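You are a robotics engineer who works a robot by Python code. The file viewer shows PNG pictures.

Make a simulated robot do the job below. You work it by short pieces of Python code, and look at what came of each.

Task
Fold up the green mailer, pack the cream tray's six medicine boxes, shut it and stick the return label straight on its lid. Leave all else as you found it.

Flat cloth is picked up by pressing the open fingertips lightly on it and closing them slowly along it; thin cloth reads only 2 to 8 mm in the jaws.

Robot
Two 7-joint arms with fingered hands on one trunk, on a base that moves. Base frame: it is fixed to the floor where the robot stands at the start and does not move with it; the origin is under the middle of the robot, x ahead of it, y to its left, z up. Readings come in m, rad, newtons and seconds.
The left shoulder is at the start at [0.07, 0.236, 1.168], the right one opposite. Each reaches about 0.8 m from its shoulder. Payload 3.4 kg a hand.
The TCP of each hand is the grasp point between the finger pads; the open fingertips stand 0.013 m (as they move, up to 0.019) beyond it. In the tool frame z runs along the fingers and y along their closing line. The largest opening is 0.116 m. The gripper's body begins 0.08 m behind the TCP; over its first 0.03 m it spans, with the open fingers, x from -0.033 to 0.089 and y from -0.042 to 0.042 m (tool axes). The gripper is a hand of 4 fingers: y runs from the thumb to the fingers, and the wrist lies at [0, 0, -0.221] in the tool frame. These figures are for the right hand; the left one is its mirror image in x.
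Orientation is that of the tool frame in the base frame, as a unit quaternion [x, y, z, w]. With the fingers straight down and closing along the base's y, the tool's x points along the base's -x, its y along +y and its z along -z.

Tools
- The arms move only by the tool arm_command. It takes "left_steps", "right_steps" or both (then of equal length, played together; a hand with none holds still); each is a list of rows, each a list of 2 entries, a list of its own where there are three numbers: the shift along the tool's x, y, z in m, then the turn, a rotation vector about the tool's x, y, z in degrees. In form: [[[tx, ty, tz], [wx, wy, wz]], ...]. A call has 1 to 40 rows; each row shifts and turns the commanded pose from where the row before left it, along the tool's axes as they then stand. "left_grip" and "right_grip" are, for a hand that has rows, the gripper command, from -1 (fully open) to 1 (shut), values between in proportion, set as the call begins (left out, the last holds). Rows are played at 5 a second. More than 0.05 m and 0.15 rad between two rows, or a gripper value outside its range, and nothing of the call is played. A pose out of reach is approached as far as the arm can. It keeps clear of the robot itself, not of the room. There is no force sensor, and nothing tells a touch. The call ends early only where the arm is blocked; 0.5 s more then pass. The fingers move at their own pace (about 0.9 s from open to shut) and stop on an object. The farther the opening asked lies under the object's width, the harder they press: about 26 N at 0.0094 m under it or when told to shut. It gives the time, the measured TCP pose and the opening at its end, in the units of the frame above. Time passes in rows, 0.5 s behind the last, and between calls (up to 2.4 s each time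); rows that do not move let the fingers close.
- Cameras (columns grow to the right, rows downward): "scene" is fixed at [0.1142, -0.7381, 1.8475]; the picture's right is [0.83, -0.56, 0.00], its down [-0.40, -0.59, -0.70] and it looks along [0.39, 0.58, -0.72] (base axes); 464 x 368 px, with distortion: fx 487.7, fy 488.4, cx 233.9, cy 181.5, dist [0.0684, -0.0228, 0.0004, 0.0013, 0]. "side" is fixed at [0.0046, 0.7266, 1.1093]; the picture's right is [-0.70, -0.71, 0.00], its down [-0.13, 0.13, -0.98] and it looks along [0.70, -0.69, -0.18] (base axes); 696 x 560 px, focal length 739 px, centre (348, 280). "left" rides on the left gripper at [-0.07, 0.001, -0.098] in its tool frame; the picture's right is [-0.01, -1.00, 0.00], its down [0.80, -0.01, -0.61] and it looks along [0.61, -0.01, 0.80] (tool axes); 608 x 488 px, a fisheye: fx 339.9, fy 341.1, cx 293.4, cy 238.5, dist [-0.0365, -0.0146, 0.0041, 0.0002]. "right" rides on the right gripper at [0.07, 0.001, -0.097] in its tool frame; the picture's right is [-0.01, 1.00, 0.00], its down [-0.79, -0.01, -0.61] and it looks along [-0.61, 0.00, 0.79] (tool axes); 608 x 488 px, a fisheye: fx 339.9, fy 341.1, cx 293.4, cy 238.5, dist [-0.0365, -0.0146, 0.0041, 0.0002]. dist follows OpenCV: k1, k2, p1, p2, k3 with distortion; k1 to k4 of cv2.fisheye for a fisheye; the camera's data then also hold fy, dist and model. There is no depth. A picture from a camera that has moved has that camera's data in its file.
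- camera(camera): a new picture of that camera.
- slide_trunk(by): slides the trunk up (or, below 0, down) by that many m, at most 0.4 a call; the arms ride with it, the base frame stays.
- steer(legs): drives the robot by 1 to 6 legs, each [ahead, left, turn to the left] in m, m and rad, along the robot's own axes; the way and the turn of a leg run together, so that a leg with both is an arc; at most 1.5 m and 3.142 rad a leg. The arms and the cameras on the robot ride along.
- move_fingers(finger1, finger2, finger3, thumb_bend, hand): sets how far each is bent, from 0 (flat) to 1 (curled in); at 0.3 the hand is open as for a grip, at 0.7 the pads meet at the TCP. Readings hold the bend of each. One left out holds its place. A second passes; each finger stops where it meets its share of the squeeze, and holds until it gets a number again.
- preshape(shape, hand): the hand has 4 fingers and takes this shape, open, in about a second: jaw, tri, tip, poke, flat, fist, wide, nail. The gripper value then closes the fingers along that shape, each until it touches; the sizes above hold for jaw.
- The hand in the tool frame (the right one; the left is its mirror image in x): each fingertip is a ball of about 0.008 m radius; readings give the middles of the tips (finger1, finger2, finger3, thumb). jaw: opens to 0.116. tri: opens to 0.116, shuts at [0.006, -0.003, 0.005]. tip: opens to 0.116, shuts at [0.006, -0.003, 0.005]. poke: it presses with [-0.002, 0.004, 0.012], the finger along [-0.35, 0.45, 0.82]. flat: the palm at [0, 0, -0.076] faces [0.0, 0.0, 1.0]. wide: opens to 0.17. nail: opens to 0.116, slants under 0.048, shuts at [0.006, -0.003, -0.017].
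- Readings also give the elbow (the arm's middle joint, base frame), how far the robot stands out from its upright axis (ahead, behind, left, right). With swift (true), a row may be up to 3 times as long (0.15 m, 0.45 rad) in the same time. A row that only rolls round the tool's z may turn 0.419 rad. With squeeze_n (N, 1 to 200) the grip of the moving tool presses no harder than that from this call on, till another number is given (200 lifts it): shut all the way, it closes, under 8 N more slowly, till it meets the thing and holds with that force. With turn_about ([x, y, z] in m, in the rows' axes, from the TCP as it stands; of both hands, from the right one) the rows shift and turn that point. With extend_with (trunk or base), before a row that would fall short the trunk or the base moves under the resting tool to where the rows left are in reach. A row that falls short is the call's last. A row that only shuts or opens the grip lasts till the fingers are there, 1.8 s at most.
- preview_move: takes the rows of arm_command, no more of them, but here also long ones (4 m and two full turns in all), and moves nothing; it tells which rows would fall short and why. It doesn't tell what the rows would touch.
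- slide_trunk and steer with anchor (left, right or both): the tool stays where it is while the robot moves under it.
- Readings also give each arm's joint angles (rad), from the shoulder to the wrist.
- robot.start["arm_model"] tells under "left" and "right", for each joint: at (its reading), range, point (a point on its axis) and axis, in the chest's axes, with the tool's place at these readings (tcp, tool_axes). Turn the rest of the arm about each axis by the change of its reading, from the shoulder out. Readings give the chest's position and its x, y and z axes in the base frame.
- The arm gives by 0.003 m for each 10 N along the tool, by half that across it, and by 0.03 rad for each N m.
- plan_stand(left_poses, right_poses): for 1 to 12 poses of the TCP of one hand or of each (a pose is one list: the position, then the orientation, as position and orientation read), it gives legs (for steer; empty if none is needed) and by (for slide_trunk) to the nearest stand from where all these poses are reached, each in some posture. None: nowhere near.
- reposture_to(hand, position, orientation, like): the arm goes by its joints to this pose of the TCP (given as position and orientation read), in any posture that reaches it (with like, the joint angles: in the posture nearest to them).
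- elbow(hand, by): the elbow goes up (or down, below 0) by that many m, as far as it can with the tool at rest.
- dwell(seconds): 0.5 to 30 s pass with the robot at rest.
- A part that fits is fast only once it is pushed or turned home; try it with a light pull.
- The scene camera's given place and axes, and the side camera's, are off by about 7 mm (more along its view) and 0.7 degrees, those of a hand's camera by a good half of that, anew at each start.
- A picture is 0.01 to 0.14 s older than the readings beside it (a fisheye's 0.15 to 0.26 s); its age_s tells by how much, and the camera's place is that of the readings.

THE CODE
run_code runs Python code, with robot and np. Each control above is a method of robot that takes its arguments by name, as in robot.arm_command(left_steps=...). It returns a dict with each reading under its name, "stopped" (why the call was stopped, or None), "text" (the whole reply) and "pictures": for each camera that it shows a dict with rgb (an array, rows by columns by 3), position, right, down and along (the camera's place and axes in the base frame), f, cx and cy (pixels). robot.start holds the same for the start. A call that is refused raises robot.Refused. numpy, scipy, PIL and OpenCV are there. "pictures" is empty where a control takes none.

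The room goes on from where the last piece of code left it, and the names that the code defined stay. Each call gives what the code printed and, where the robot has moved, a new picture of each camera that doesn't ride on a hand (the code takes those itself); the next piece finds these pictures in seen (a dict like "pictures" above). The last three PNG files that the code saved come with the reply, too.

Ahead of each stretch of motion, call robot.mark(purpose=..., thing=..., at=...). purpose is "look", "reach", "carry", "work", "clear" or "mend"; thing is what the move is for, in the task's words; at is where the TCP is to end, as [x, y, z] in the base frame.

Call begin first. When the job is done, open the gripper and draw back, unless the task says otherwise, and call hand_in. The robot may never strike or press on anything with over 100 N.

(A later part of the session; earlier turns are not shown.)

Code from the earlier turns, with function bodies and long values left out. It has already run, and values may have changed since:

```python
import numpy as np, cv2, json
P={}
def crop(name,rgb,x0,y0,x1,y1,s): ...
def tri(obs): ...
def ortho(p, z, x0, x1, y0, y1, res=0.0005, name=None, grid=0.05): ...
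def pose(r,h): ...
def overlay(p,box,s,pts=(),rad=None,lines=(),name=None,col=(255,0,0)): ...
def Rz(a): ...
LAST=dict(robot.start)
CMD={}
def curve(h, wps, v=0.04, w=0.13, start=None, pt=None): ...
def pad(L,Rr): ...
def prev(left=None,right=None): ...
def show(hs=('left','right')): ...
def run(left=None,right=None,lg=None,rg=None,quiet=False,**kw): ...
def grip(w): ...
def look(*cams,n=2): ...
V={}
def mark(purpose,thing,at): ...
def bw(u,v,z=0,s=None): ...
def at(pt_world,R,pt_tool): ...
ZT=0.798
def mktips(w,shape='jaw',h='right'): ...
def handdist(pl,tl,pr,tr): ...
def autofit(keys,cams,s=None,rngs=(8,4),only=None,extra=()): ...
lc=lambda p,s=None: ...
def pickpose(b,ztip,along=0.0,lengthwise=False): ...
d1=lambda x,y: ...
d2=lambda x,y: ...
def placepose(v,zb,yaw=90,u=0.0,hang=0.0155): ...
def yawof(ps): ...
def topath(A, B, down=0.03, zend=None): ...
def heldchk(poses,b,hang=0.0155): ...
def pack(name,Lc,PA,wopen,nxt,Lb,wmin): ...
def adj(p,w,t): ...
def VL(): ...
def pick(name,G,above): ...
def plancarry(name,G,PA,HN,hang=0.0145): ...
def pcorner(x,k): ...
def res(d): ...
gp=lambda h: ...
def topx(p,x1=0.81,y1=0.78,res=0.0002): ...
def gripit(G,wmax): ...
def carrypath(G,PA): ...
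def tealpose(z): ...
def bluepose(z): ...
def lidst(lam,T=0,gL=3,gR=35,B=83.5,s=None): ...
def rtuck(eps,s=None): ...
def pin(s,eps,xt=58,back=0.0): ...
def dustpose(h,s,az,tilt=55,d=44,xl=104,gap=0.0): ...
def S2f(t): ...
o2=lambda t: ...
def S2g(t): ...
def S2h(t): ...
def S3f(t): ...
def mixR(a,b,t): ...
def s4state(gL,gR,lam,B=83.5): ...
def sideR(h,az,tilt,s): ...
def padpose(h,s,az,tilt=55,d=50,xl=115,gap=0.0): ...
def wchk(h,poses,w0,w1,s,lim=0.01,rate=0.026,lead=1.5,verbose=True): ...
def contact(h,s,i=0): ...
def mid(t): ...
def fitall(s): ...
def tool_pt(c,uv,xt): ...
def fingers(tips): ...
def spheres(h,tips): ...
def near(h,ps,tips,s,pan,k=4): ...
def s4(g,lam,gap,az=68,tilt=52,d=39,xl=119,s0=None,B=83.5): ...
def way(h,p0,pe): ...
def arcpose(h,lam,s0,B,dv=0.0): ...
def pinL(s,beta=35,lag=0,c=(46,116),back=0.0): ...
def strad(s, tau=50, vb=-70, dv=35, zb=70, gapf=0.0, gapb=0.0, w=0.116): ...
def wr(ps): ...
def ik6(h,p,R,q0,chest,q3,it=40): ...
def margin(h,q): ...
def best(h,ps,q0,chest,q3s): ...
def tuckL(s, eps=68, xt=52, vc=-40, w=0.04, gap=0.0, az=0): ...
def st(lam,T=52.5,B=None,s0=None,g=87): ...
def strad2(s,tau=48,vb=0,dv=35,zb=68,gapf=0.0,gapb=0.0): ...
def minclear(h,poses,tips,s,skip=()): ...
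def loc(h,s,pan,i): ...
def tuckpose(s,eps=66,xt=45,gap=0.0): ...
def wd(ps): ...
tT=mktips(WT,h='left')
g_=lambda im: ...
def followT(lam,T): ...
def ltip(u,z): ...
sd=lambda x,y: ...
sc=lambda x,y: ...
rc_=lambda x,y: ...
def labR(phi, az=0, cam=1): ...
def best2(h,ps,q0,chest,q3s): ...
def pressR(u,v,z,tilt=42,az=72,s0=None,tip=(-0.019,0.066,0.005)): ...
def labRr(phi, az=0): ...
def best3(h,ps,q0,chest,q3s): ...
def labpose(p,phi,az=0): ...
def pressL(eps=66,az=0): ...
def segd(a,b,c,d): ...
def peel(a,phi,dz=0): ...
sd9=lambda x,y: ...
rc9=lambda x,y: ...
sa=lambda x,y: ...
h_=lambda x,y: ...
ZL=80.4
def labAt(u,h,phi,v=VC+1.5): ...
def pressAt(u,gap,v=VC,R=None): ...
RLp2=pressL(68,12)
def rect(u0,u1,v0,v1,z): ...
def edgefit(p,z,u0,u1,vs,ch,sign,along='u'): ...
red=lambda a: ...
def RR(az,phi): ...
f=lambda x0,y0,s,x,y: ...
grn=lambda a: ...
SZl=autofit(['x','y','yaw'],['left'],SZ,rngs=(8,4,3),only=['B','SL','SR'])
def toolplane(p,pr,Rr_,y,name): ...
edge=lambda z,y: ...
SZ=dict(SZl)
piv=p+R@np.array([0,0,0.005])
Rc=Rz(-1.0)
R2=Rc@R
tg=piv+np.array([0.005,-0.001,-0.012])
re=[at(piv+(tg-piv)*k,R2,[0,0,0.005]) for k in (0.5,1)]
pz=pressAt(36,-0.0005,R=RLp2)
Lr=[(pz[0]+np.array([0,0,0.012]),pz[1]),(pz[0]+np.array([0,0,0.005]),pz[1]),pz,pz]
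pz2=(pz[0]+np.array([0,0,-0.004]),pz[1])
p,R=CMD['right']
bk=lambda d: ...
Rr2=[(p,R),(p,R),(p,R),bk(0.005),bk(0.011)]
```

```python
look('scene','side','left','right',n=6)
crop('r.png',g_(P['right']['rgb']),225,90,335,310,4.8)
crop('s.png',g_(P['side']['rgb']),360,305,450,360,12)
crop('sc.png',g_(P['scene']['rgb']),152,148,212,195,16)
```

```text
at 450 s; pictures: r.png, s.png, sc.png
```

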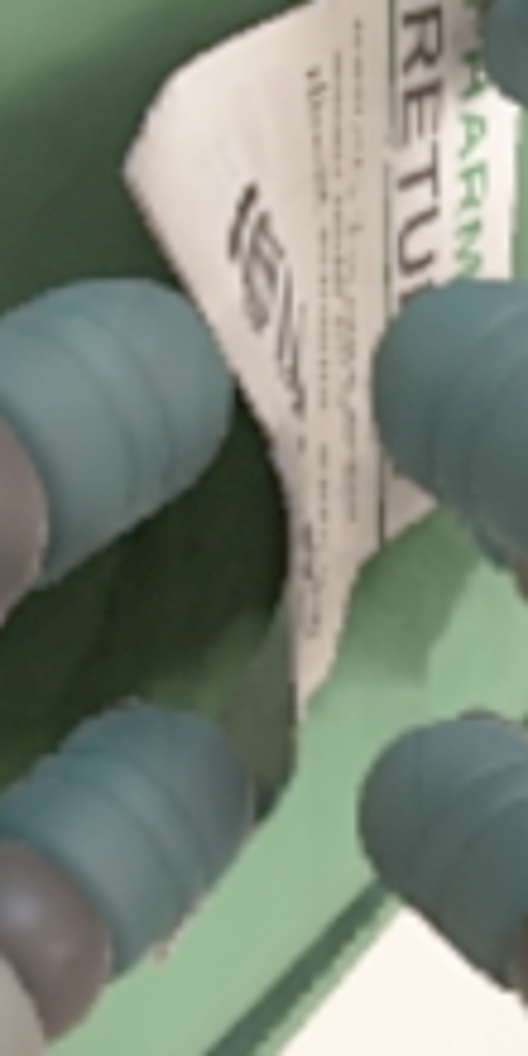

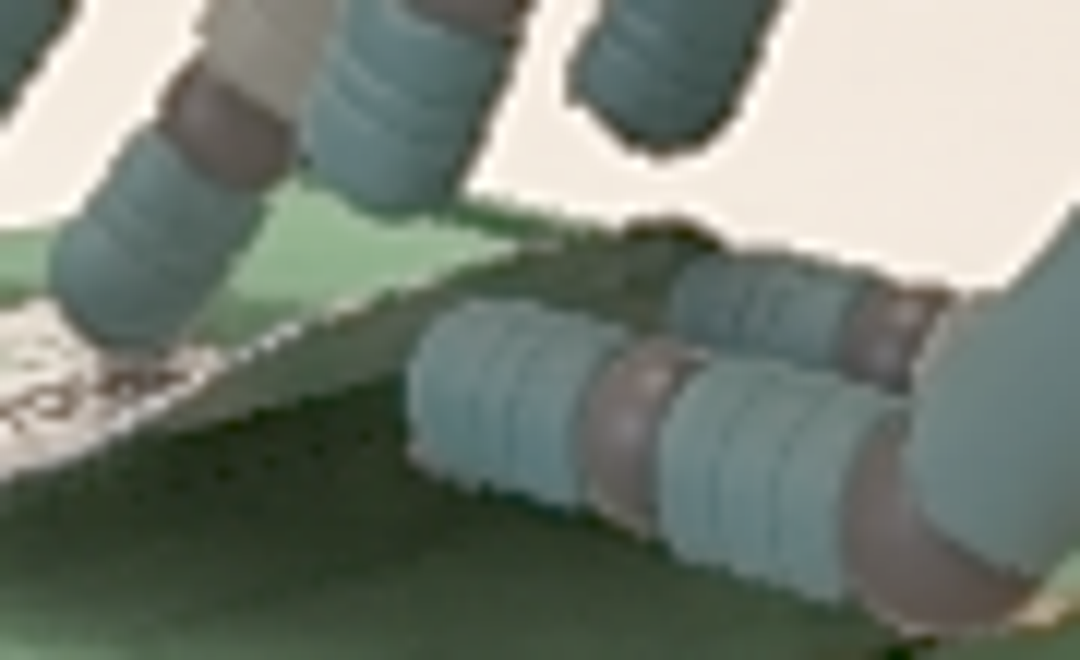

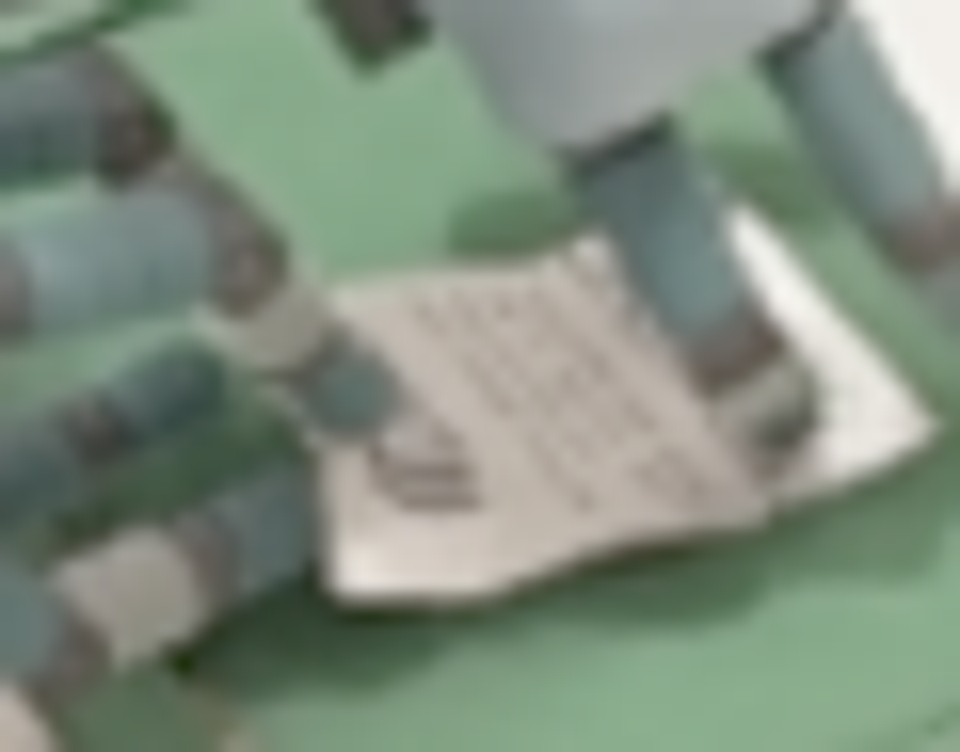

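```python
pr,Rr_=pose(LAST,'right')
tl=lambda X:np.round(Rr_.T@(X-pr)*1000,1)
NR=tri([(V['right'],f(225,90,4.8,158,960)),(V['scene'],f(152,148,16,335,602))]); print('near-right',lc(NR[0],SZ),NR[1],tl(NR[0]))
NL=tri([(V['right'],f(225,90,4.8,122,172)),(V['side'],f(360,305,12,385,295))]); print('near-left',lc(NL[0],SZ),NL[1],tl(NL[0]))
AP=tri([(V['right'],f(225,90,4.8,293,775)),(V['side'],f(360,305,12,690,222))]); print('apex',lc(AP[0],SZ),AP[1],tl(AP[0]))
T=[pr+Rr_@np.array(t) for t in LAST['right_fingertips']]; print([lc(t,SZ) for t in T])
pv=dict(V['right']); pv['rgb']=g_(pv['rgb'])
overlay(pv,(225,90,335,310),4.8,pts=T,rad=0.008,name='r.png')
pv=dict(V['scene']); pv['rgb']=g_(pv['rgb'])
overlay(pv,(152,148,212,195),16,pts=T,rad=0.008,name='sc.png')
print(LAST['text'])
```

```text
near-right [-62.  -50.8 103.3] [array([-5.9,  3. ]), array([ 0.5, -0.9])] [-35.5 -18.4   3.1]
near-left [-68.9  23.9 116.1] [array([ 9. , -4.2]), array([1.9, 1.8])] [39.5 -9.9 -7.1]
apex [-49.6 -34.5 111.5] [array([-1.8,  1.3]), array([-0.7, -0.4])] [-19.5  -4.8  10. ]
[array([-47.9,   4.6, 128.6]), array([-47.2, -34.2, 127.1]), array([-58.5, -34.3, 106.5]), array([-59.8,   2.4, 106. ])]
t: 450.2
left_position: [0.6201, 0.1268, 0.9018]
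left_orientation: [0.102, 0.977, -0.019, 0.185]
left_width: 0.0352
left_shape: jaw
left_bend: [0.58, 0.58, 0.58, 0.57]
left_fingertips: [[-0.019, 0.0269, 0.0048], [0.0195, 0.0252, 0.0048], [0.0186, -0.0264, 0.0051], [-0.0177, -0.0257, 0.0055]]
left_joint angles: [1.546, -0.326, -2.023, 0.942, -1.693, 1.03, -0.382]
left_elbow: [0.4157, 0.4022, 1.2109]
right_position: [0.5148, 0.1327, 0.9188]
right_orientation: [0.608, 0.622, 0.355, 0.344]
right_width: 0.0099
right_shape: jaw
right_bend: [0.69, 0.69, 0.65, 0.66]
right_fingertips: [[0.0196, 0.0113, 0.0039], [-0.0192, 0.0099, 0.0041], [-0.019, -0.0136, 0.005], [0.0177, -0.0142, 0.0052]]
right_joint angles: [0.925, 0.956, -1.822, 2.391, -0.321, -1.447, 1.744]
right_elbow: [0.3072, -0.1597, 1.1157]
left joints allow a turn about the tool's z of: [2.618, -3.491]
right joints allow a turn about the tool's z of: [2.793, -5.236]
trunk travel left (down, up): [-0.737, 0.203]
robot x, y, heading: [0.0967, 0.2819, -0.009]
stands out: [0.571, 0.263, 0.302, 0.511]
chest position: [0.0989, 0.2796, 1.2309]
chest axes: [[1.0, -0.0032, -0.0017], [0.0032, 1.0, 0.0008], [0.0017, -0.0008, 1.0]]
at 450 s; pictures: r.png, sc.png
```

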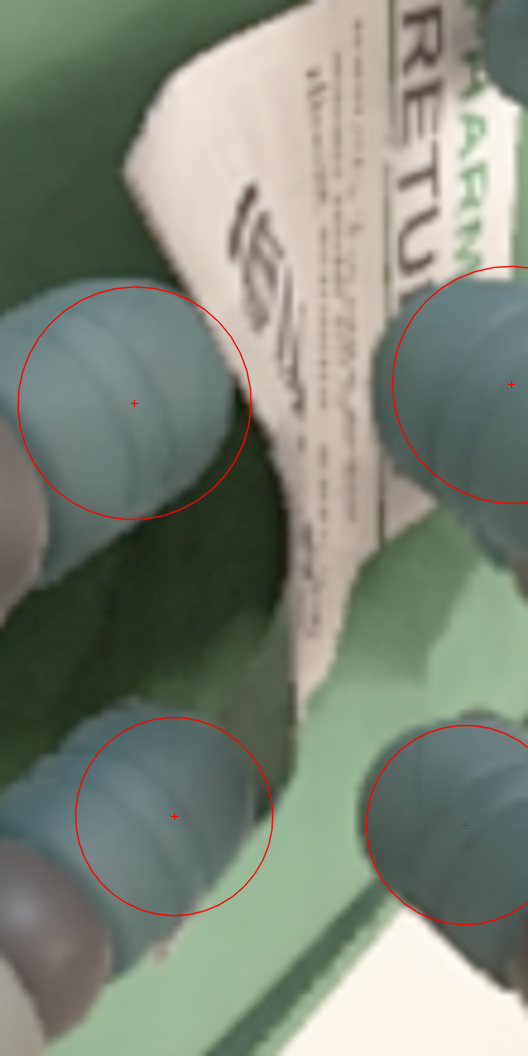

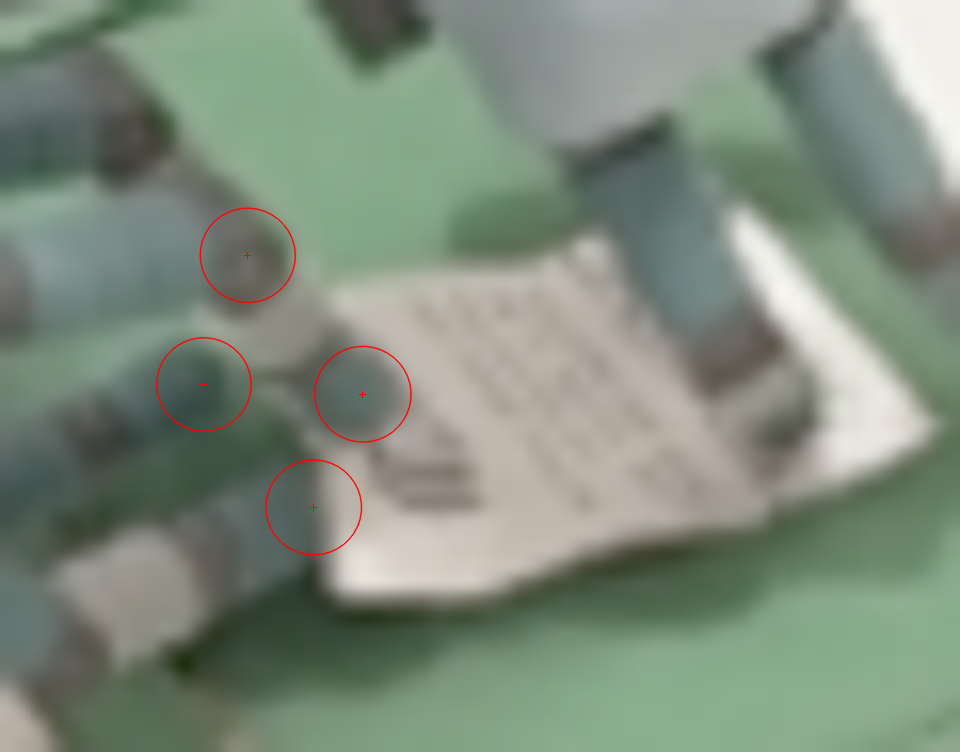

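```python
Rr3=[bk(0.016),bk(0.022)]
print(minclear('right',Rr3,mktips(0.011),SZ)); prev(None,Rr3)
mark('clear','return label',Rr3[-1][0])
ok=run(None,Rr3)
show(['left'])
look('scene','side','left','right',n=3)
print(LAST['right_fingertips'])
im=ortho(V['left'],ZT+ZL/1000,0.50,0.69,0.02,0.26,res=0.00025,name='l.png',grid=0.02)
crop('r.png',g_(P['right']['rgb']),180,40,400,320,3.6)
crop('s.png',g_(P['side']['rgb']),280,270,480,390,5.5)
print('label far',edgefit(V['left'],ZL,42,60,np.arange(-45,0,3.),red,-1))
print('box back',edgefit(V['left'],ZL,72,95,np.r_[np.arange(-110,-15,10.)],red,1))
```

```text
[15.5, 18.3]
every row is in reach
t 451.5
right p [0.5009 0.1319 0.9227] err mm [ 0.1 -0.3  0.5] deg [ 0.1 -0.   0.1] w 0.0116 q [ 0.91  0.97 -1.83  2.43 -0.34 -1.48  1.74] elb [ 0.3  -0.17  1.12]
left p [0.6201 0.1266 0.9013] err mm [-2.5 -0.4  4.8] deg [0.2 0.3 0.1] w 0.0363 q [ 1.54 -0.33 -2.03  0.94 -1.7   1.03 -0.38] elb [0.42 0.4  1.21]
[[0.0197, 0.0125, 0.0042], [-0.018, 0.0125, 0.0048], [-0.0189, -0.013, 0.0051], [0.0181, -0.0127, 0.0044]]
label far (np.float64(0.23), 51.4, array([-0. , -0. , -0.1,  0.2,  0. ,  0. ,  0. , -0.1, -0.1, -0. , -0. ,  0.1,  0.1,  0. , -0.1]))
box back (np.float64(0.49), 79.7, array([ 0. ,  0. , -0. ,  0.1, -0. , -0.1, -0.1,  0. ,  0. ,  0.1]))
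at 451 s; pictures: scene, side, l.png, r.png, s.png
```

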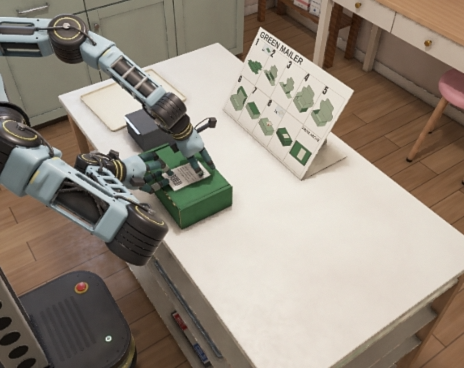

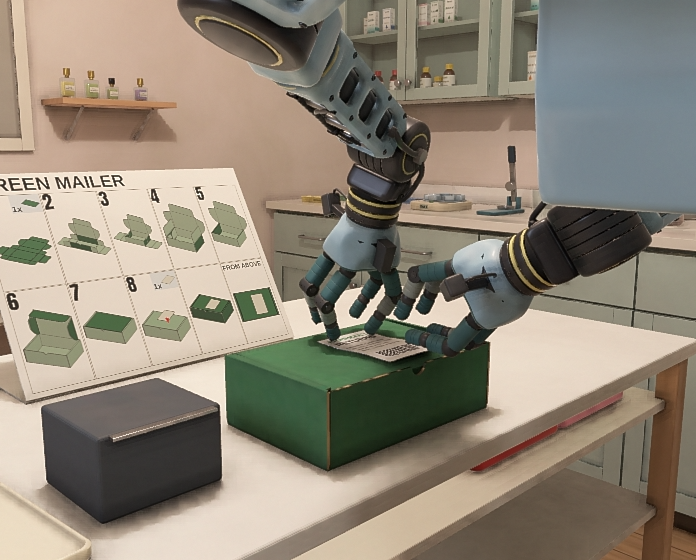

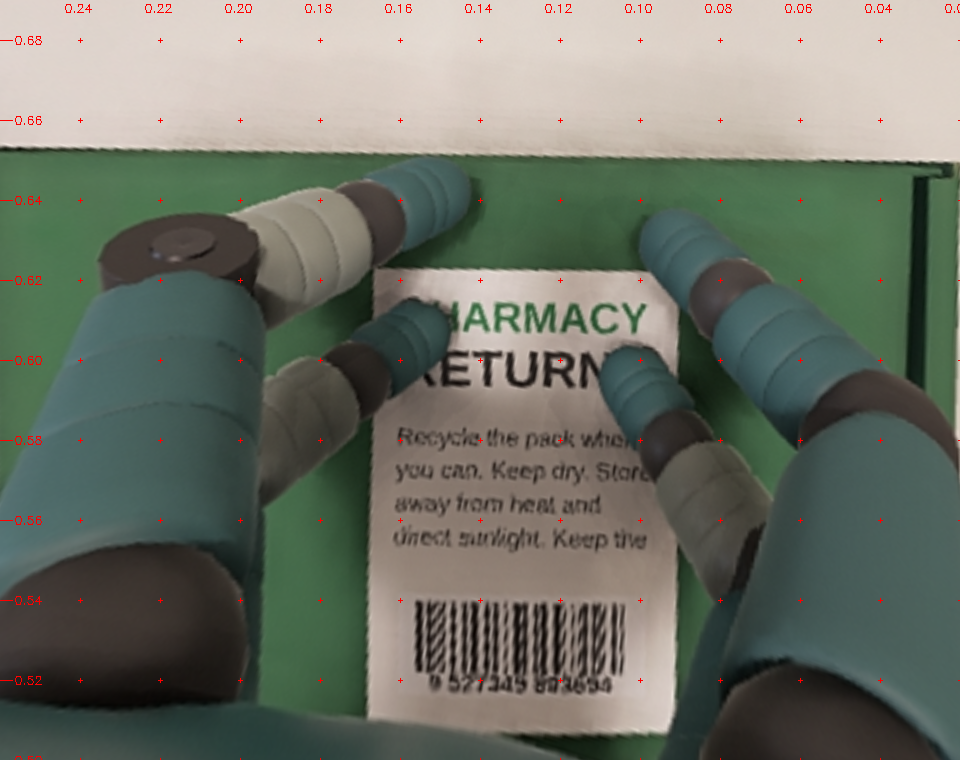

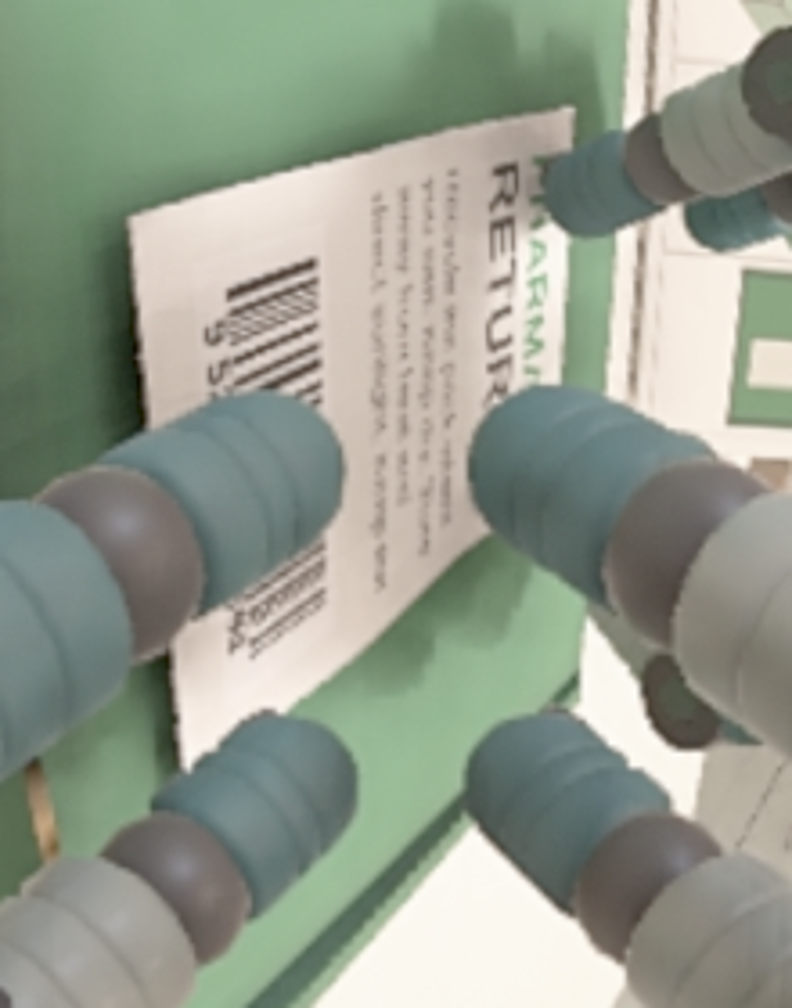

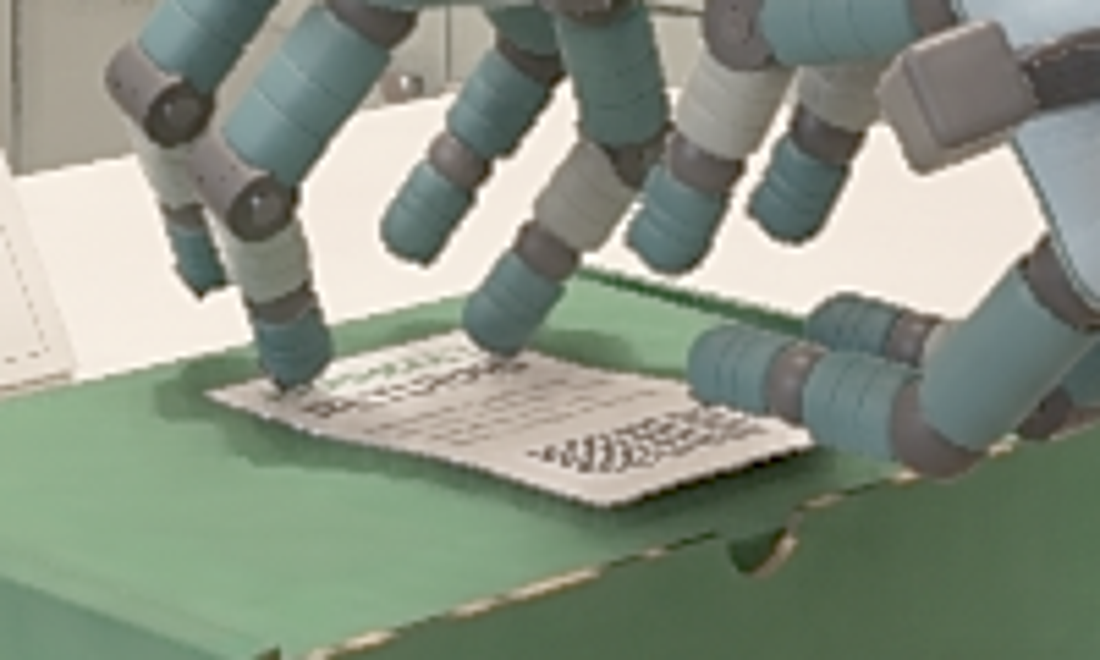

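```python
SZ=autofit(['x','y','yaw'],['left'],SZ,rngs=(6,3),only=['B','SL','SR']); BX=SZ
print('label far',edgefit(V['left'],ZL,42,60,np.arange(-45,0,3.),red,-1))
print('label left',edgefit(V['left'],ZL,12,28,np.arange(-55,10,8.),red,-1,along='v'))
print('label right',edgefit(V['left'],ZL,-64,-48,np.arange(-45,-8,6.),red,1,along='v'))
print('label near',edgefit(V['left'],ZL,-70,-55,np.arange(-50,-5,6.),red,1))
pL,RL_=CMD['left']
tipmid=lambda ps:ps[0]+ps[1]@np.array([0.019,0,0.005])
print('tips now',lc(tipmid(pose(LAST,'left')),SZ), 'cmd',lc(tipmid(CMD['left']),SZ))
```

```text
['left'] 50 {'x': 0.5695, 'y': 0.1487, 'yaw': -0.9}
label far (np.float64(-0.16), 53.4, array([ 0. ,  0. , -0.1,  0. ,  0. ,  0. , -0. ,  0.1, -0. , -0. , -0.1, -0.1,  0.1,  0. ,  0. ]))
label left (np.float64(-0.11), 18.7, array([-0.2, -0.1,  0. ,  0.1,  0.3,  0.2, -0. ,  0. , -0.3]))
label right (np.float64(2.59), -57.9, array([ 0.5,  0.2, -0.2, -0.4, -0.7, -0.7,  1.3]))
label near (np.float64(0.0), -62.3, array([ 0.2,  0.3, -0.1, -0.4, -0. , -0. ,  0.2,  0. ]))
tips now [ 35.4 -18.3  91.6] cmd [ 38.  -17.9  86.7]
at 451 s; pictures: none, as the robot has not moved
```

```python
VL=-19.3
def tipAt(u,z,v=VL,R=RLp2): return at(bw(u/1000,v/1000,z/1000,SZ),R,[0.019,0,0.005])
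def pat(u0,u1,zp=87.3):
    return [tipAt(u0,96),tipAt(u1,98),tipAt(u1,92.5),tipAt(u1,zp),tipAt(u1,zp)]
LA=pat(37,11.5)
RA=curve('right',[((0.503,0.075,0.930),RR(10,31)),((0.520,-0.035,0.945),RR(18,30))],v=0.036,w=0.12)
RB=curve('right',[((0.535,-0.11,0.985),RR(20,30))],v=0.025,w=0.12,start=RA[-1])
print(len(RA),len(RB),minclear('right',RA,mktips(0.012),SZ),minclear('right',RB,mktips(0.116),SZ))
print([handdist(a,tT,b,mktips(0.012))[0] for a,b in zip(*pad(LA,RA))])
LB=pat(11.5,-17.5,87.6)+pat(-17.5,-46,87.8)
print([handdist(a,tT,b,mktips(0.116))[0] for a,b in zip(*pad(LB,RB))])
okp=prev(LA+LB,RA+RB)
if okp:
    mark('work','return label',LA[-1][0])
    ok=run(LA,RA)
    look('scene','side','left',n=3)
    im=ortho(V['left'],ZT+ZL/1000,0.48,0.67,0.02,0.26,res=0.00025,name='l.png',grid=0.02)
    crop('s.png',g_(P['side']['rgb']),280,270,480,390,5.5)
    print('label far',edgefit(V['left'],ZL,42,60,np.arange(-45,0,3.),red,-1))
    print('box back',edgefit(V['left'],ZL,72,95,np.r_[np.arange(-110,-15,10.)],red,1))
```

```text
5 4 [21.5, 25.0, 30.2, 36.7, 56.5] [60.9, 81.9, 103.1, 116.8]
[40, 22, 33, 59, 87]
[105, 122, 143, 155, 155, 158, 153, 151, 150, 150]
every row is in reach
t 453.1
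left p [0.595  0.1257 0.9013] err mm [-1.1 -0.3  4.2] deg [ 0.2 -0.1  0.2] w 0.0361 q [ 1.59 -0.3  -2.04  1.09 -1.73  1.03 -0.25] elb [0.42 0.41 1.22]
right p [ 0.5191 -0.0328  0.9438] err mm [-0.9  2.2 -1.2] deg [0.1 0.1 0.1] w 0.0116 q [ 1.09  1.79 -1.86  2.34 -0.63 -0.32  1.89] elb [ 0.13 -0.23  1.24]
label far (np.float64(-1.38), 53.4, array([-0.2, -0.1, -0.1, -0. , -0.1,  0. , -0. ,  0.1,  0.1,  0.2,  0.3,  0.3,  0.4,  0.5, -1.4]))
box back (np.float64(-0.25), 80.8, array([ 0.1, -0. , -0.1, -0. ,  0. , -0. ,  0. , -0. ,  0.1, -0.1]))
at 453 s; pictures: scene, side, l.png, s.png
```

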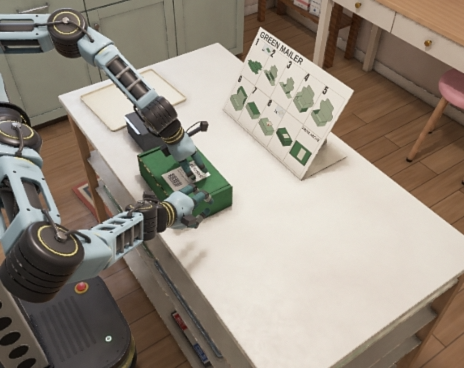

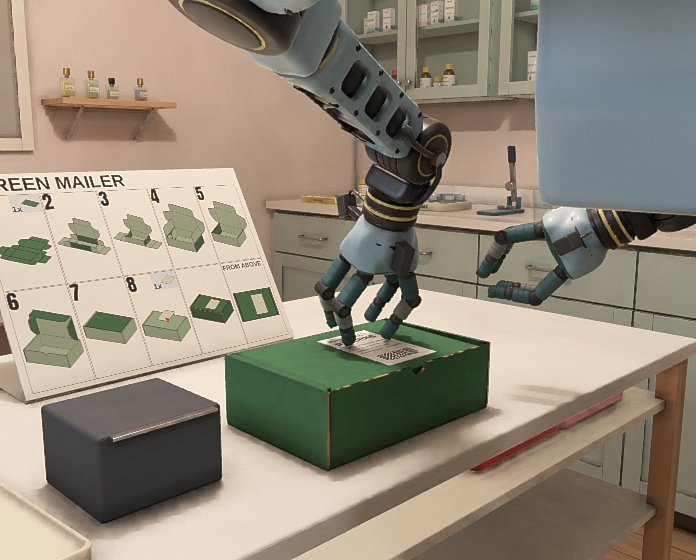

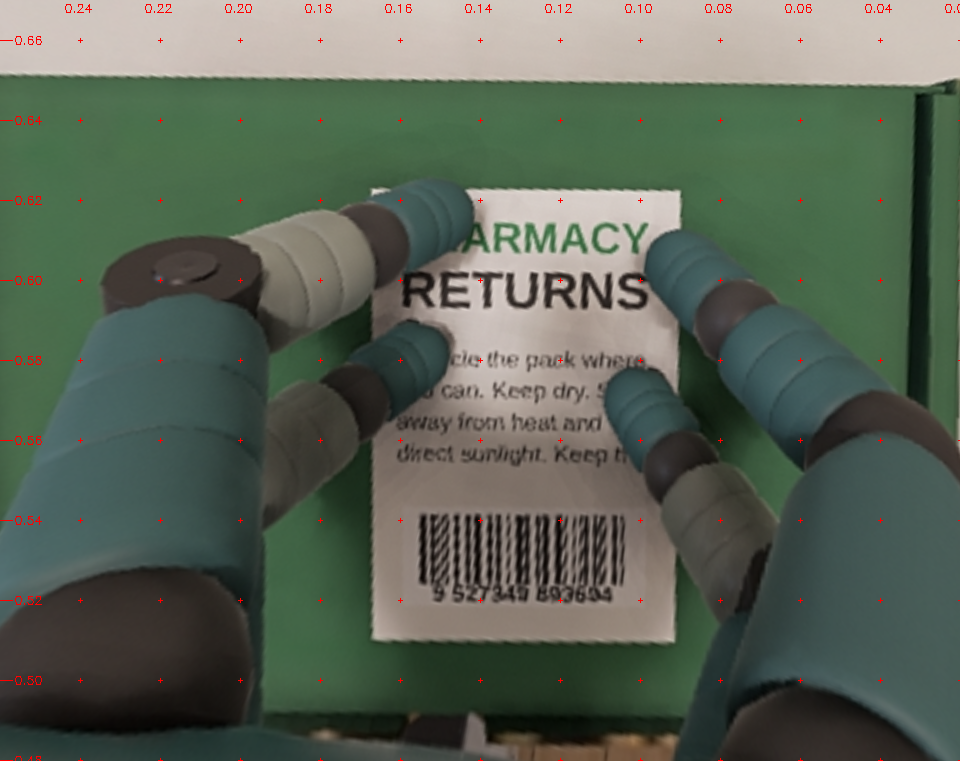

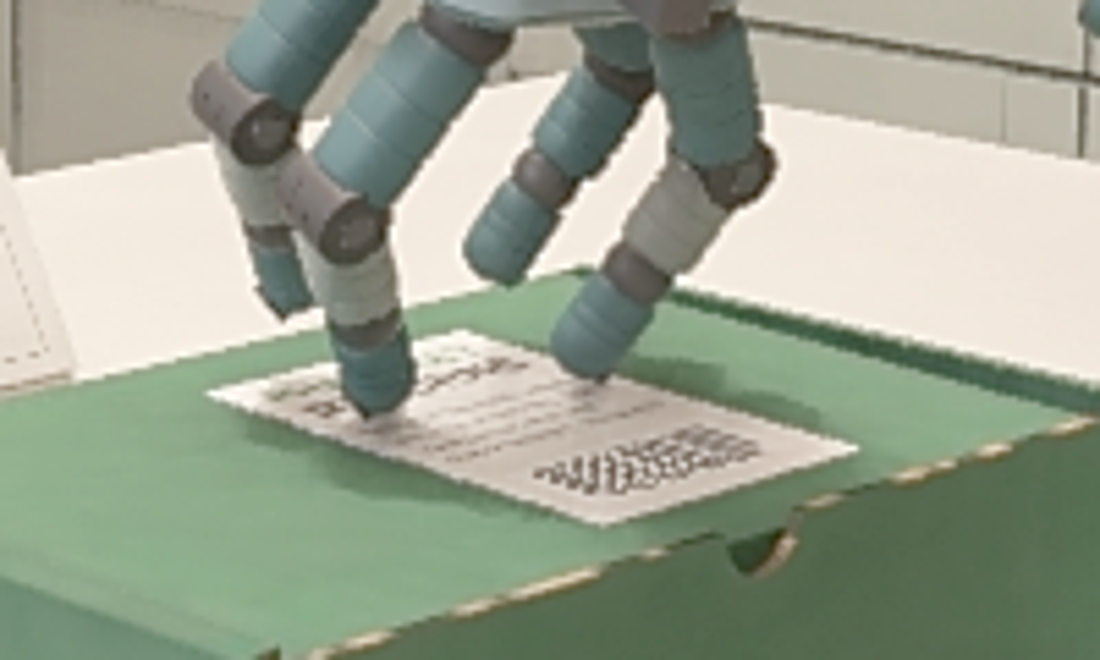

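```python
mark('work','return label',LB[-1][0])
ok=run(LB,RB,rg=-1)
look('scene','side','left',n=3)
im=ortho(V['left'],ZT+ZL/1000,0.48,0.67,0.02,0.26,res=0.00025,name='l.png',grid=0.02)
crop('s.png',g_(P['side']['rgb']),280,270,500,390,5)
print('label far',edgefit(V['left'],ZL,42,60,np.arange(-50,12,4.),red,-1))
print('box back',edgefit(V['left'],ZL,72,95,np.r_[np.arange(-110,60,15.)],red,1))
print(LAST['left_fingertips'])
```

```text
t 455.4
left p [0.5381 0.127  0.8993] err mm [-0.5  0.1  1.7] deg [ 0.1 -0.   0.2] w 0.0358 q [ 1.65 -0.26 -2.05  1.36 -1.81  1.06 -0.01] elb [0.42 0.42 1.23]
right p [ 0.5337 -0.1097  0.9839] err mm [-1.3  0.3 -1.1] deg [ 0.1  0.1 -0.1] w 0.1158 q [ 1.23  1.95 -1.79  2.19 -0.63  0.06  1.95] elb [ 0.09 -0.22  1.25]
label far (np.float64(-0.36), 54.7, array([-0.1,  0.1,  0.1, -0.1,  0. , -0. , -0. ,  0. ,  0. ,  0.1, -0.1,  0. , -0.1,  0.1, -0. ,  0. ]))
box back (np.float64(3.49), 74.6, array([ 2.4,  1.5,  0.6, -0.3, -1.2, -2.1, -3. , -2.9, -2.2,  3.3,  2.4,  1.4]))
[[-0.019, 0.0269, 0.0048], [0.0197, 0.0253, 0.0042], [0.0192, -0.0257, 0.0048], [-0.0177, -0.0257, 0.0055]]
at 455 s; pictures: scene, side, l.png, s.png
```

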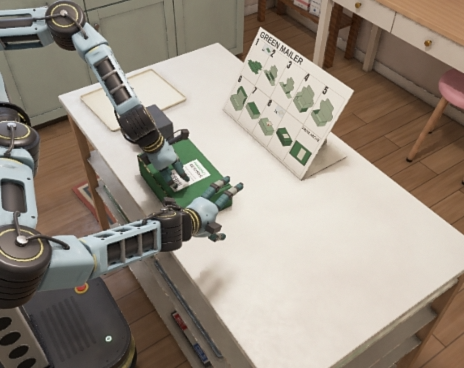

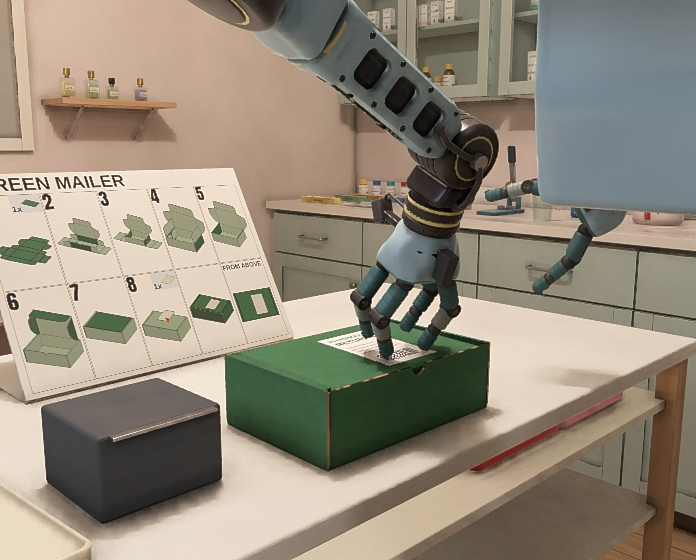

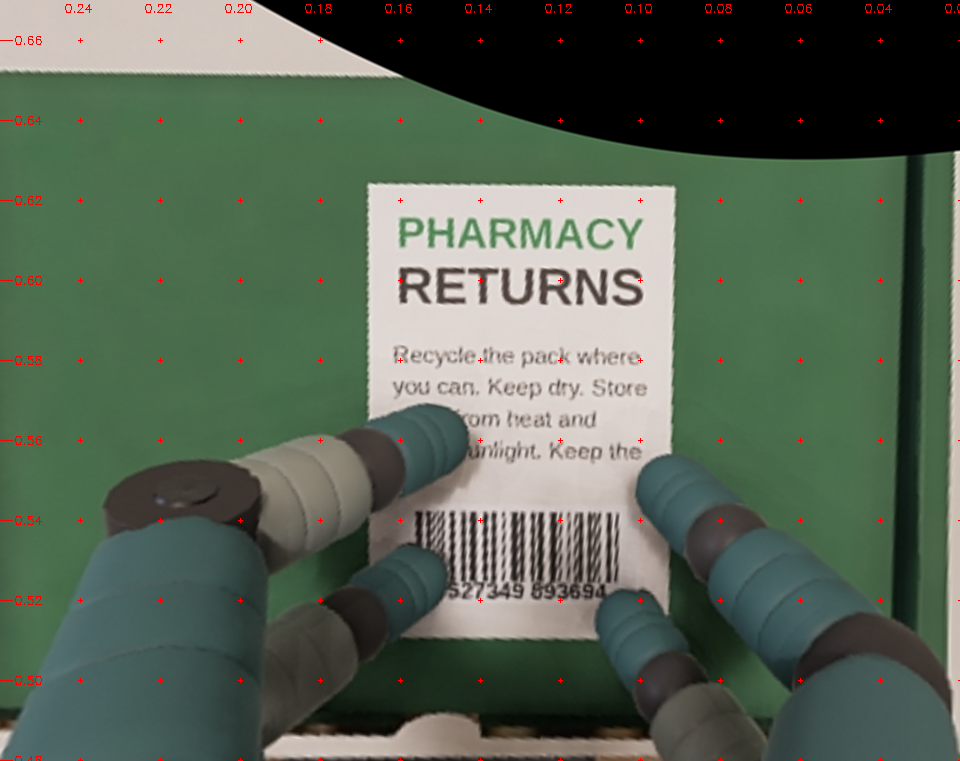

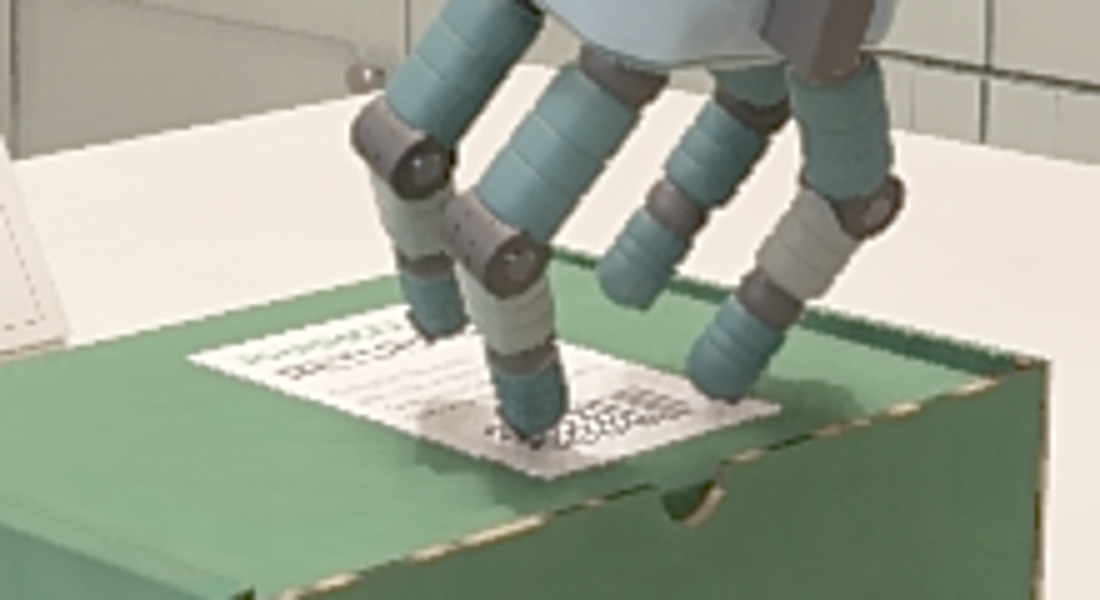

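```python
s_=autofit(['L'],['side','left'],SZ,rngs=(4,3),only=['L'])
d=tipAt(-46,85.3)
mark('work','return label',d[0])
ok=run([d,d],None)
print(lc(tipmid(pose(LAST,'left')),SZ))
look('scene','side','left',n=3)
crop('s.png',g_(P['side']['rgb']),280,270,500,390,5)
im=ortho(V['left'],ZT+ZL/1000,0.48,0.67,0.02,0.26,res=0.00025,name='l.png',grid=0.02)
```

```text
['side', 'left'] 35 {'L': 89.1}
t 456.1
left p [0.5383 0.1275 0.8989] err mm [-0.3  0.6  3.8] deg [ 0.  -0.   0.3] w 0.0362 q [ 1.65 -0.26 -2.05  1.35 -1.81  1.06 -0.01] elb [0.42 0.42 1.23]
[-46.3 -18.8  89.1]
at 456 s; pictures: scene, side, s.png, l.png
```

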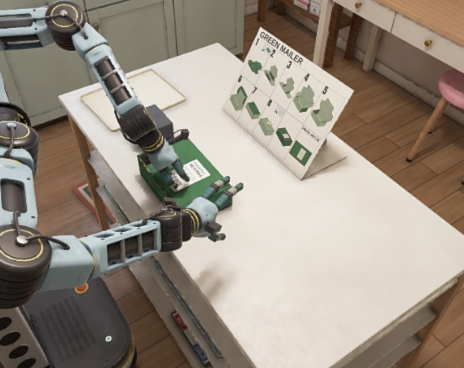

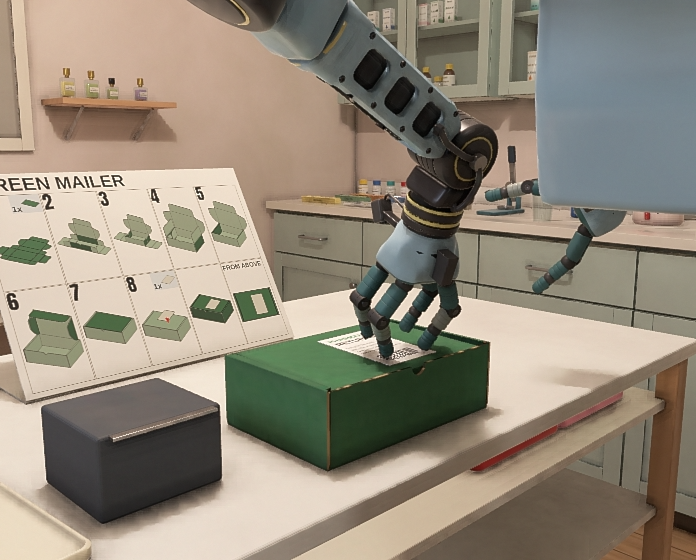

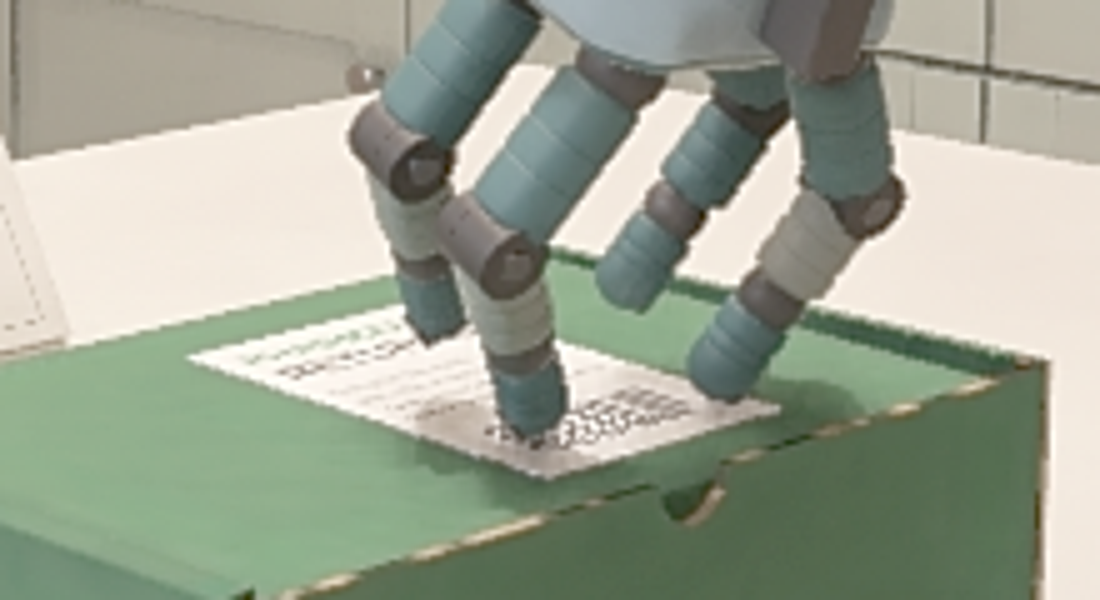

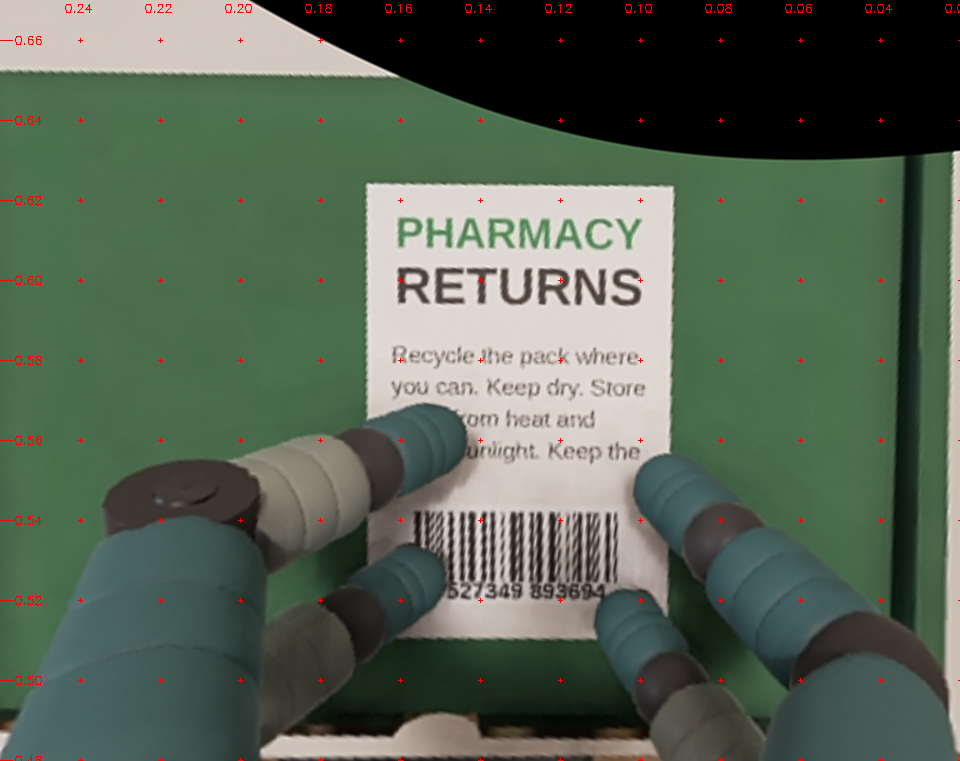

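```python
zc=lambda u:np.interp(u,[-46,11.5,39],[89.3,91.3,91.6])
def pat2(u0,u1): return [tipAt(u0,zc(u0)+4.5),tipAt(u1,zc(u1)+6),tipAt(u1,zc(u1)+1),tipAt(u1,zc(u1)-4.2),tipAt(u1,zc(u1)-4.2)]
mark('work','return label',tipAt(39,zc(39))[0])
ok=run([tipAt(-46,97)],None,quiet=True)
LC=[tipAt(-47,97),tipAt(-47,zc(-46)+1),tipAt(-47,zc(-46)-4.2),tipAt(-47,zc(-46)-4.2)]
ok=run(LC,None,lg=grip(0.004))
print(lc(tipmid(pose(LAST,'left')),SZ),LAST['left_fingertips'])
look('side','left',n=2)
crop('s.png',g_(P['side']['rgb']),280,270,500,390,5)
im=ortho(V['left'],ZT+ZL/1000,0.48,0.67,0.02,0.26,res=0.00025,name='l.png',grid=0.02)
```

```text
t 458.4
left p [0.537  0.1275 0.9   ] err mm [-0.6  0.6  5.1] deg [0.4 0.  0.1] w 0.0062 q [ 1.63 -0.26 -2.02  1.35 -1.83  1.09 -0.02] elb [0.43 0.42 1.23]
[-47.6 -18.7  90.3] [[-0.0191, 0.0099, 0.005], [0.0192, 0.0166, 0.0048], [0.0185, -0.0117, 0.0055], [-0.0179, -0.009, 0.0042]]
at 458 s; pictures: scene, side, s.png, l.png
```

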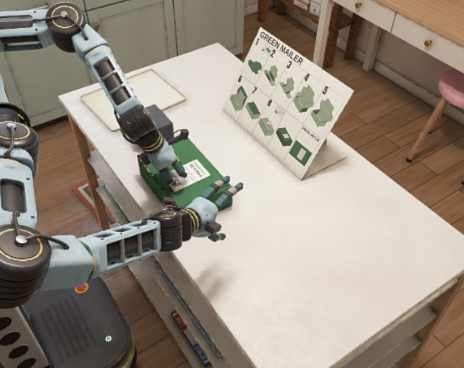

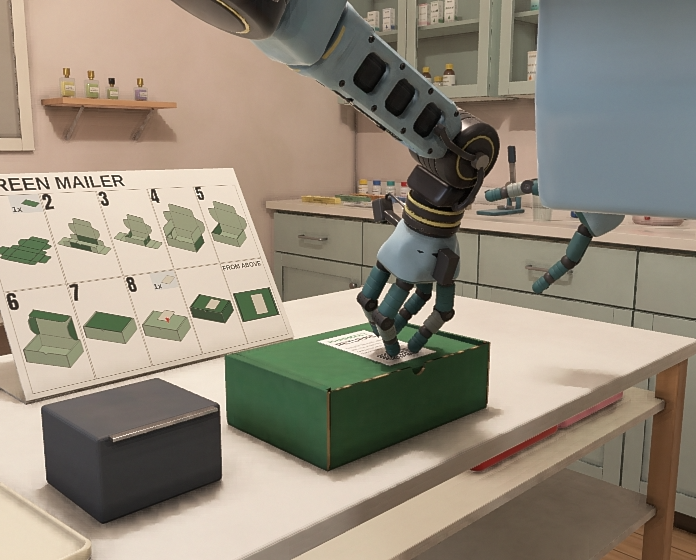

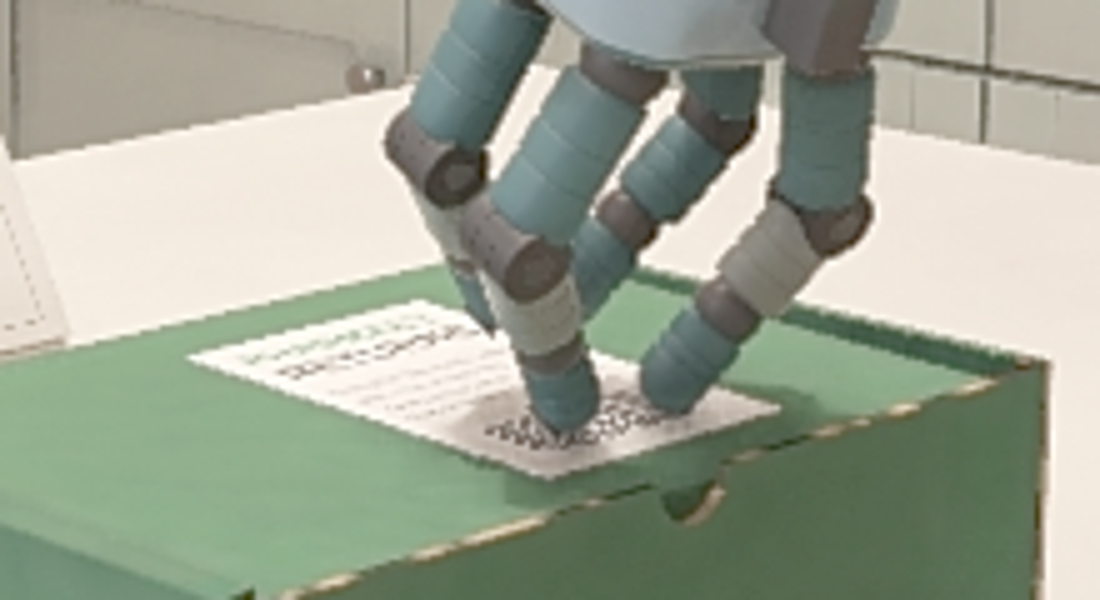

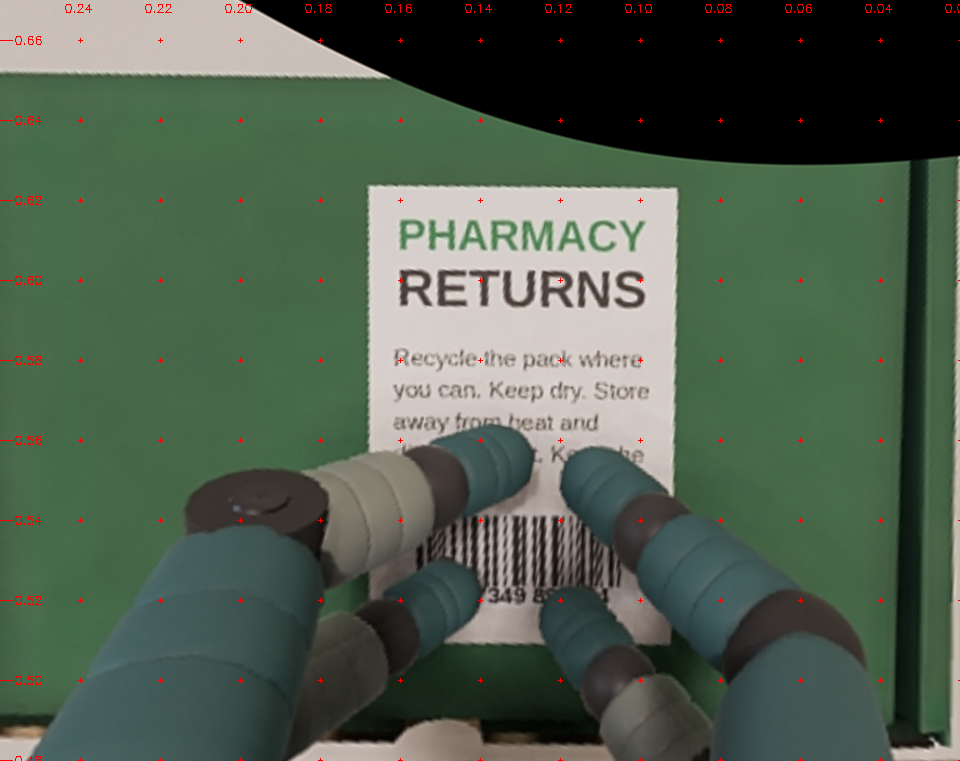

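```python
zc2=lambda u:zc(u)+0.7
def pat2(u0,u1): return [tipAt(u0,zc2(u0)+5),tipAt(u1,zc2(u1)+6),tipAt(u1,zc2(u1)+1),tipAt(u1,zc2(u1)-4.2),tipAt(u1,zc2(u1)-4.2)]
LD=pat2(-47,-18)+pat2(-18,11)+pat2(11,39)
if prev(LD):
    mark('work','return label',LD[-1][0])
    ok=run(LD,None)
print(lc(tipmid(pose(LAST,'left')),SZ),LAST['left_fingertips'])
look('side','left','scene',n=3)
crop('s.png',g_(P['side']['rgb']),280,270,500,390,5)
im=ortho(V['left'],ZT+ZL/1000,0.48,0.67,0.02,0.26,res=0.00025,name='l.png',grid=0.02)
```

```text
every row is in reach
t 461.9
left p [0.6233 0.1247 0.9017] err mm [-0.3 -0.8  3.8] deg [0.1 0.1 0.2] w 0.0047 q [ 1.53 -0.32 -1.99  0.93 -1.73  1.04 -0.39] elb [0.42 0.4  1.2 ]
[ 38.7 -20.2  92. ] [[-0.0191, 0.0099, 0.005], [0.0192, 0.0099, 0.0038], [0.0192, -0.0102, 0.0038], [-0.0179, -0.009, 0.0042]]
at 462 s; pictures: scene, side, s.png, l.png
```

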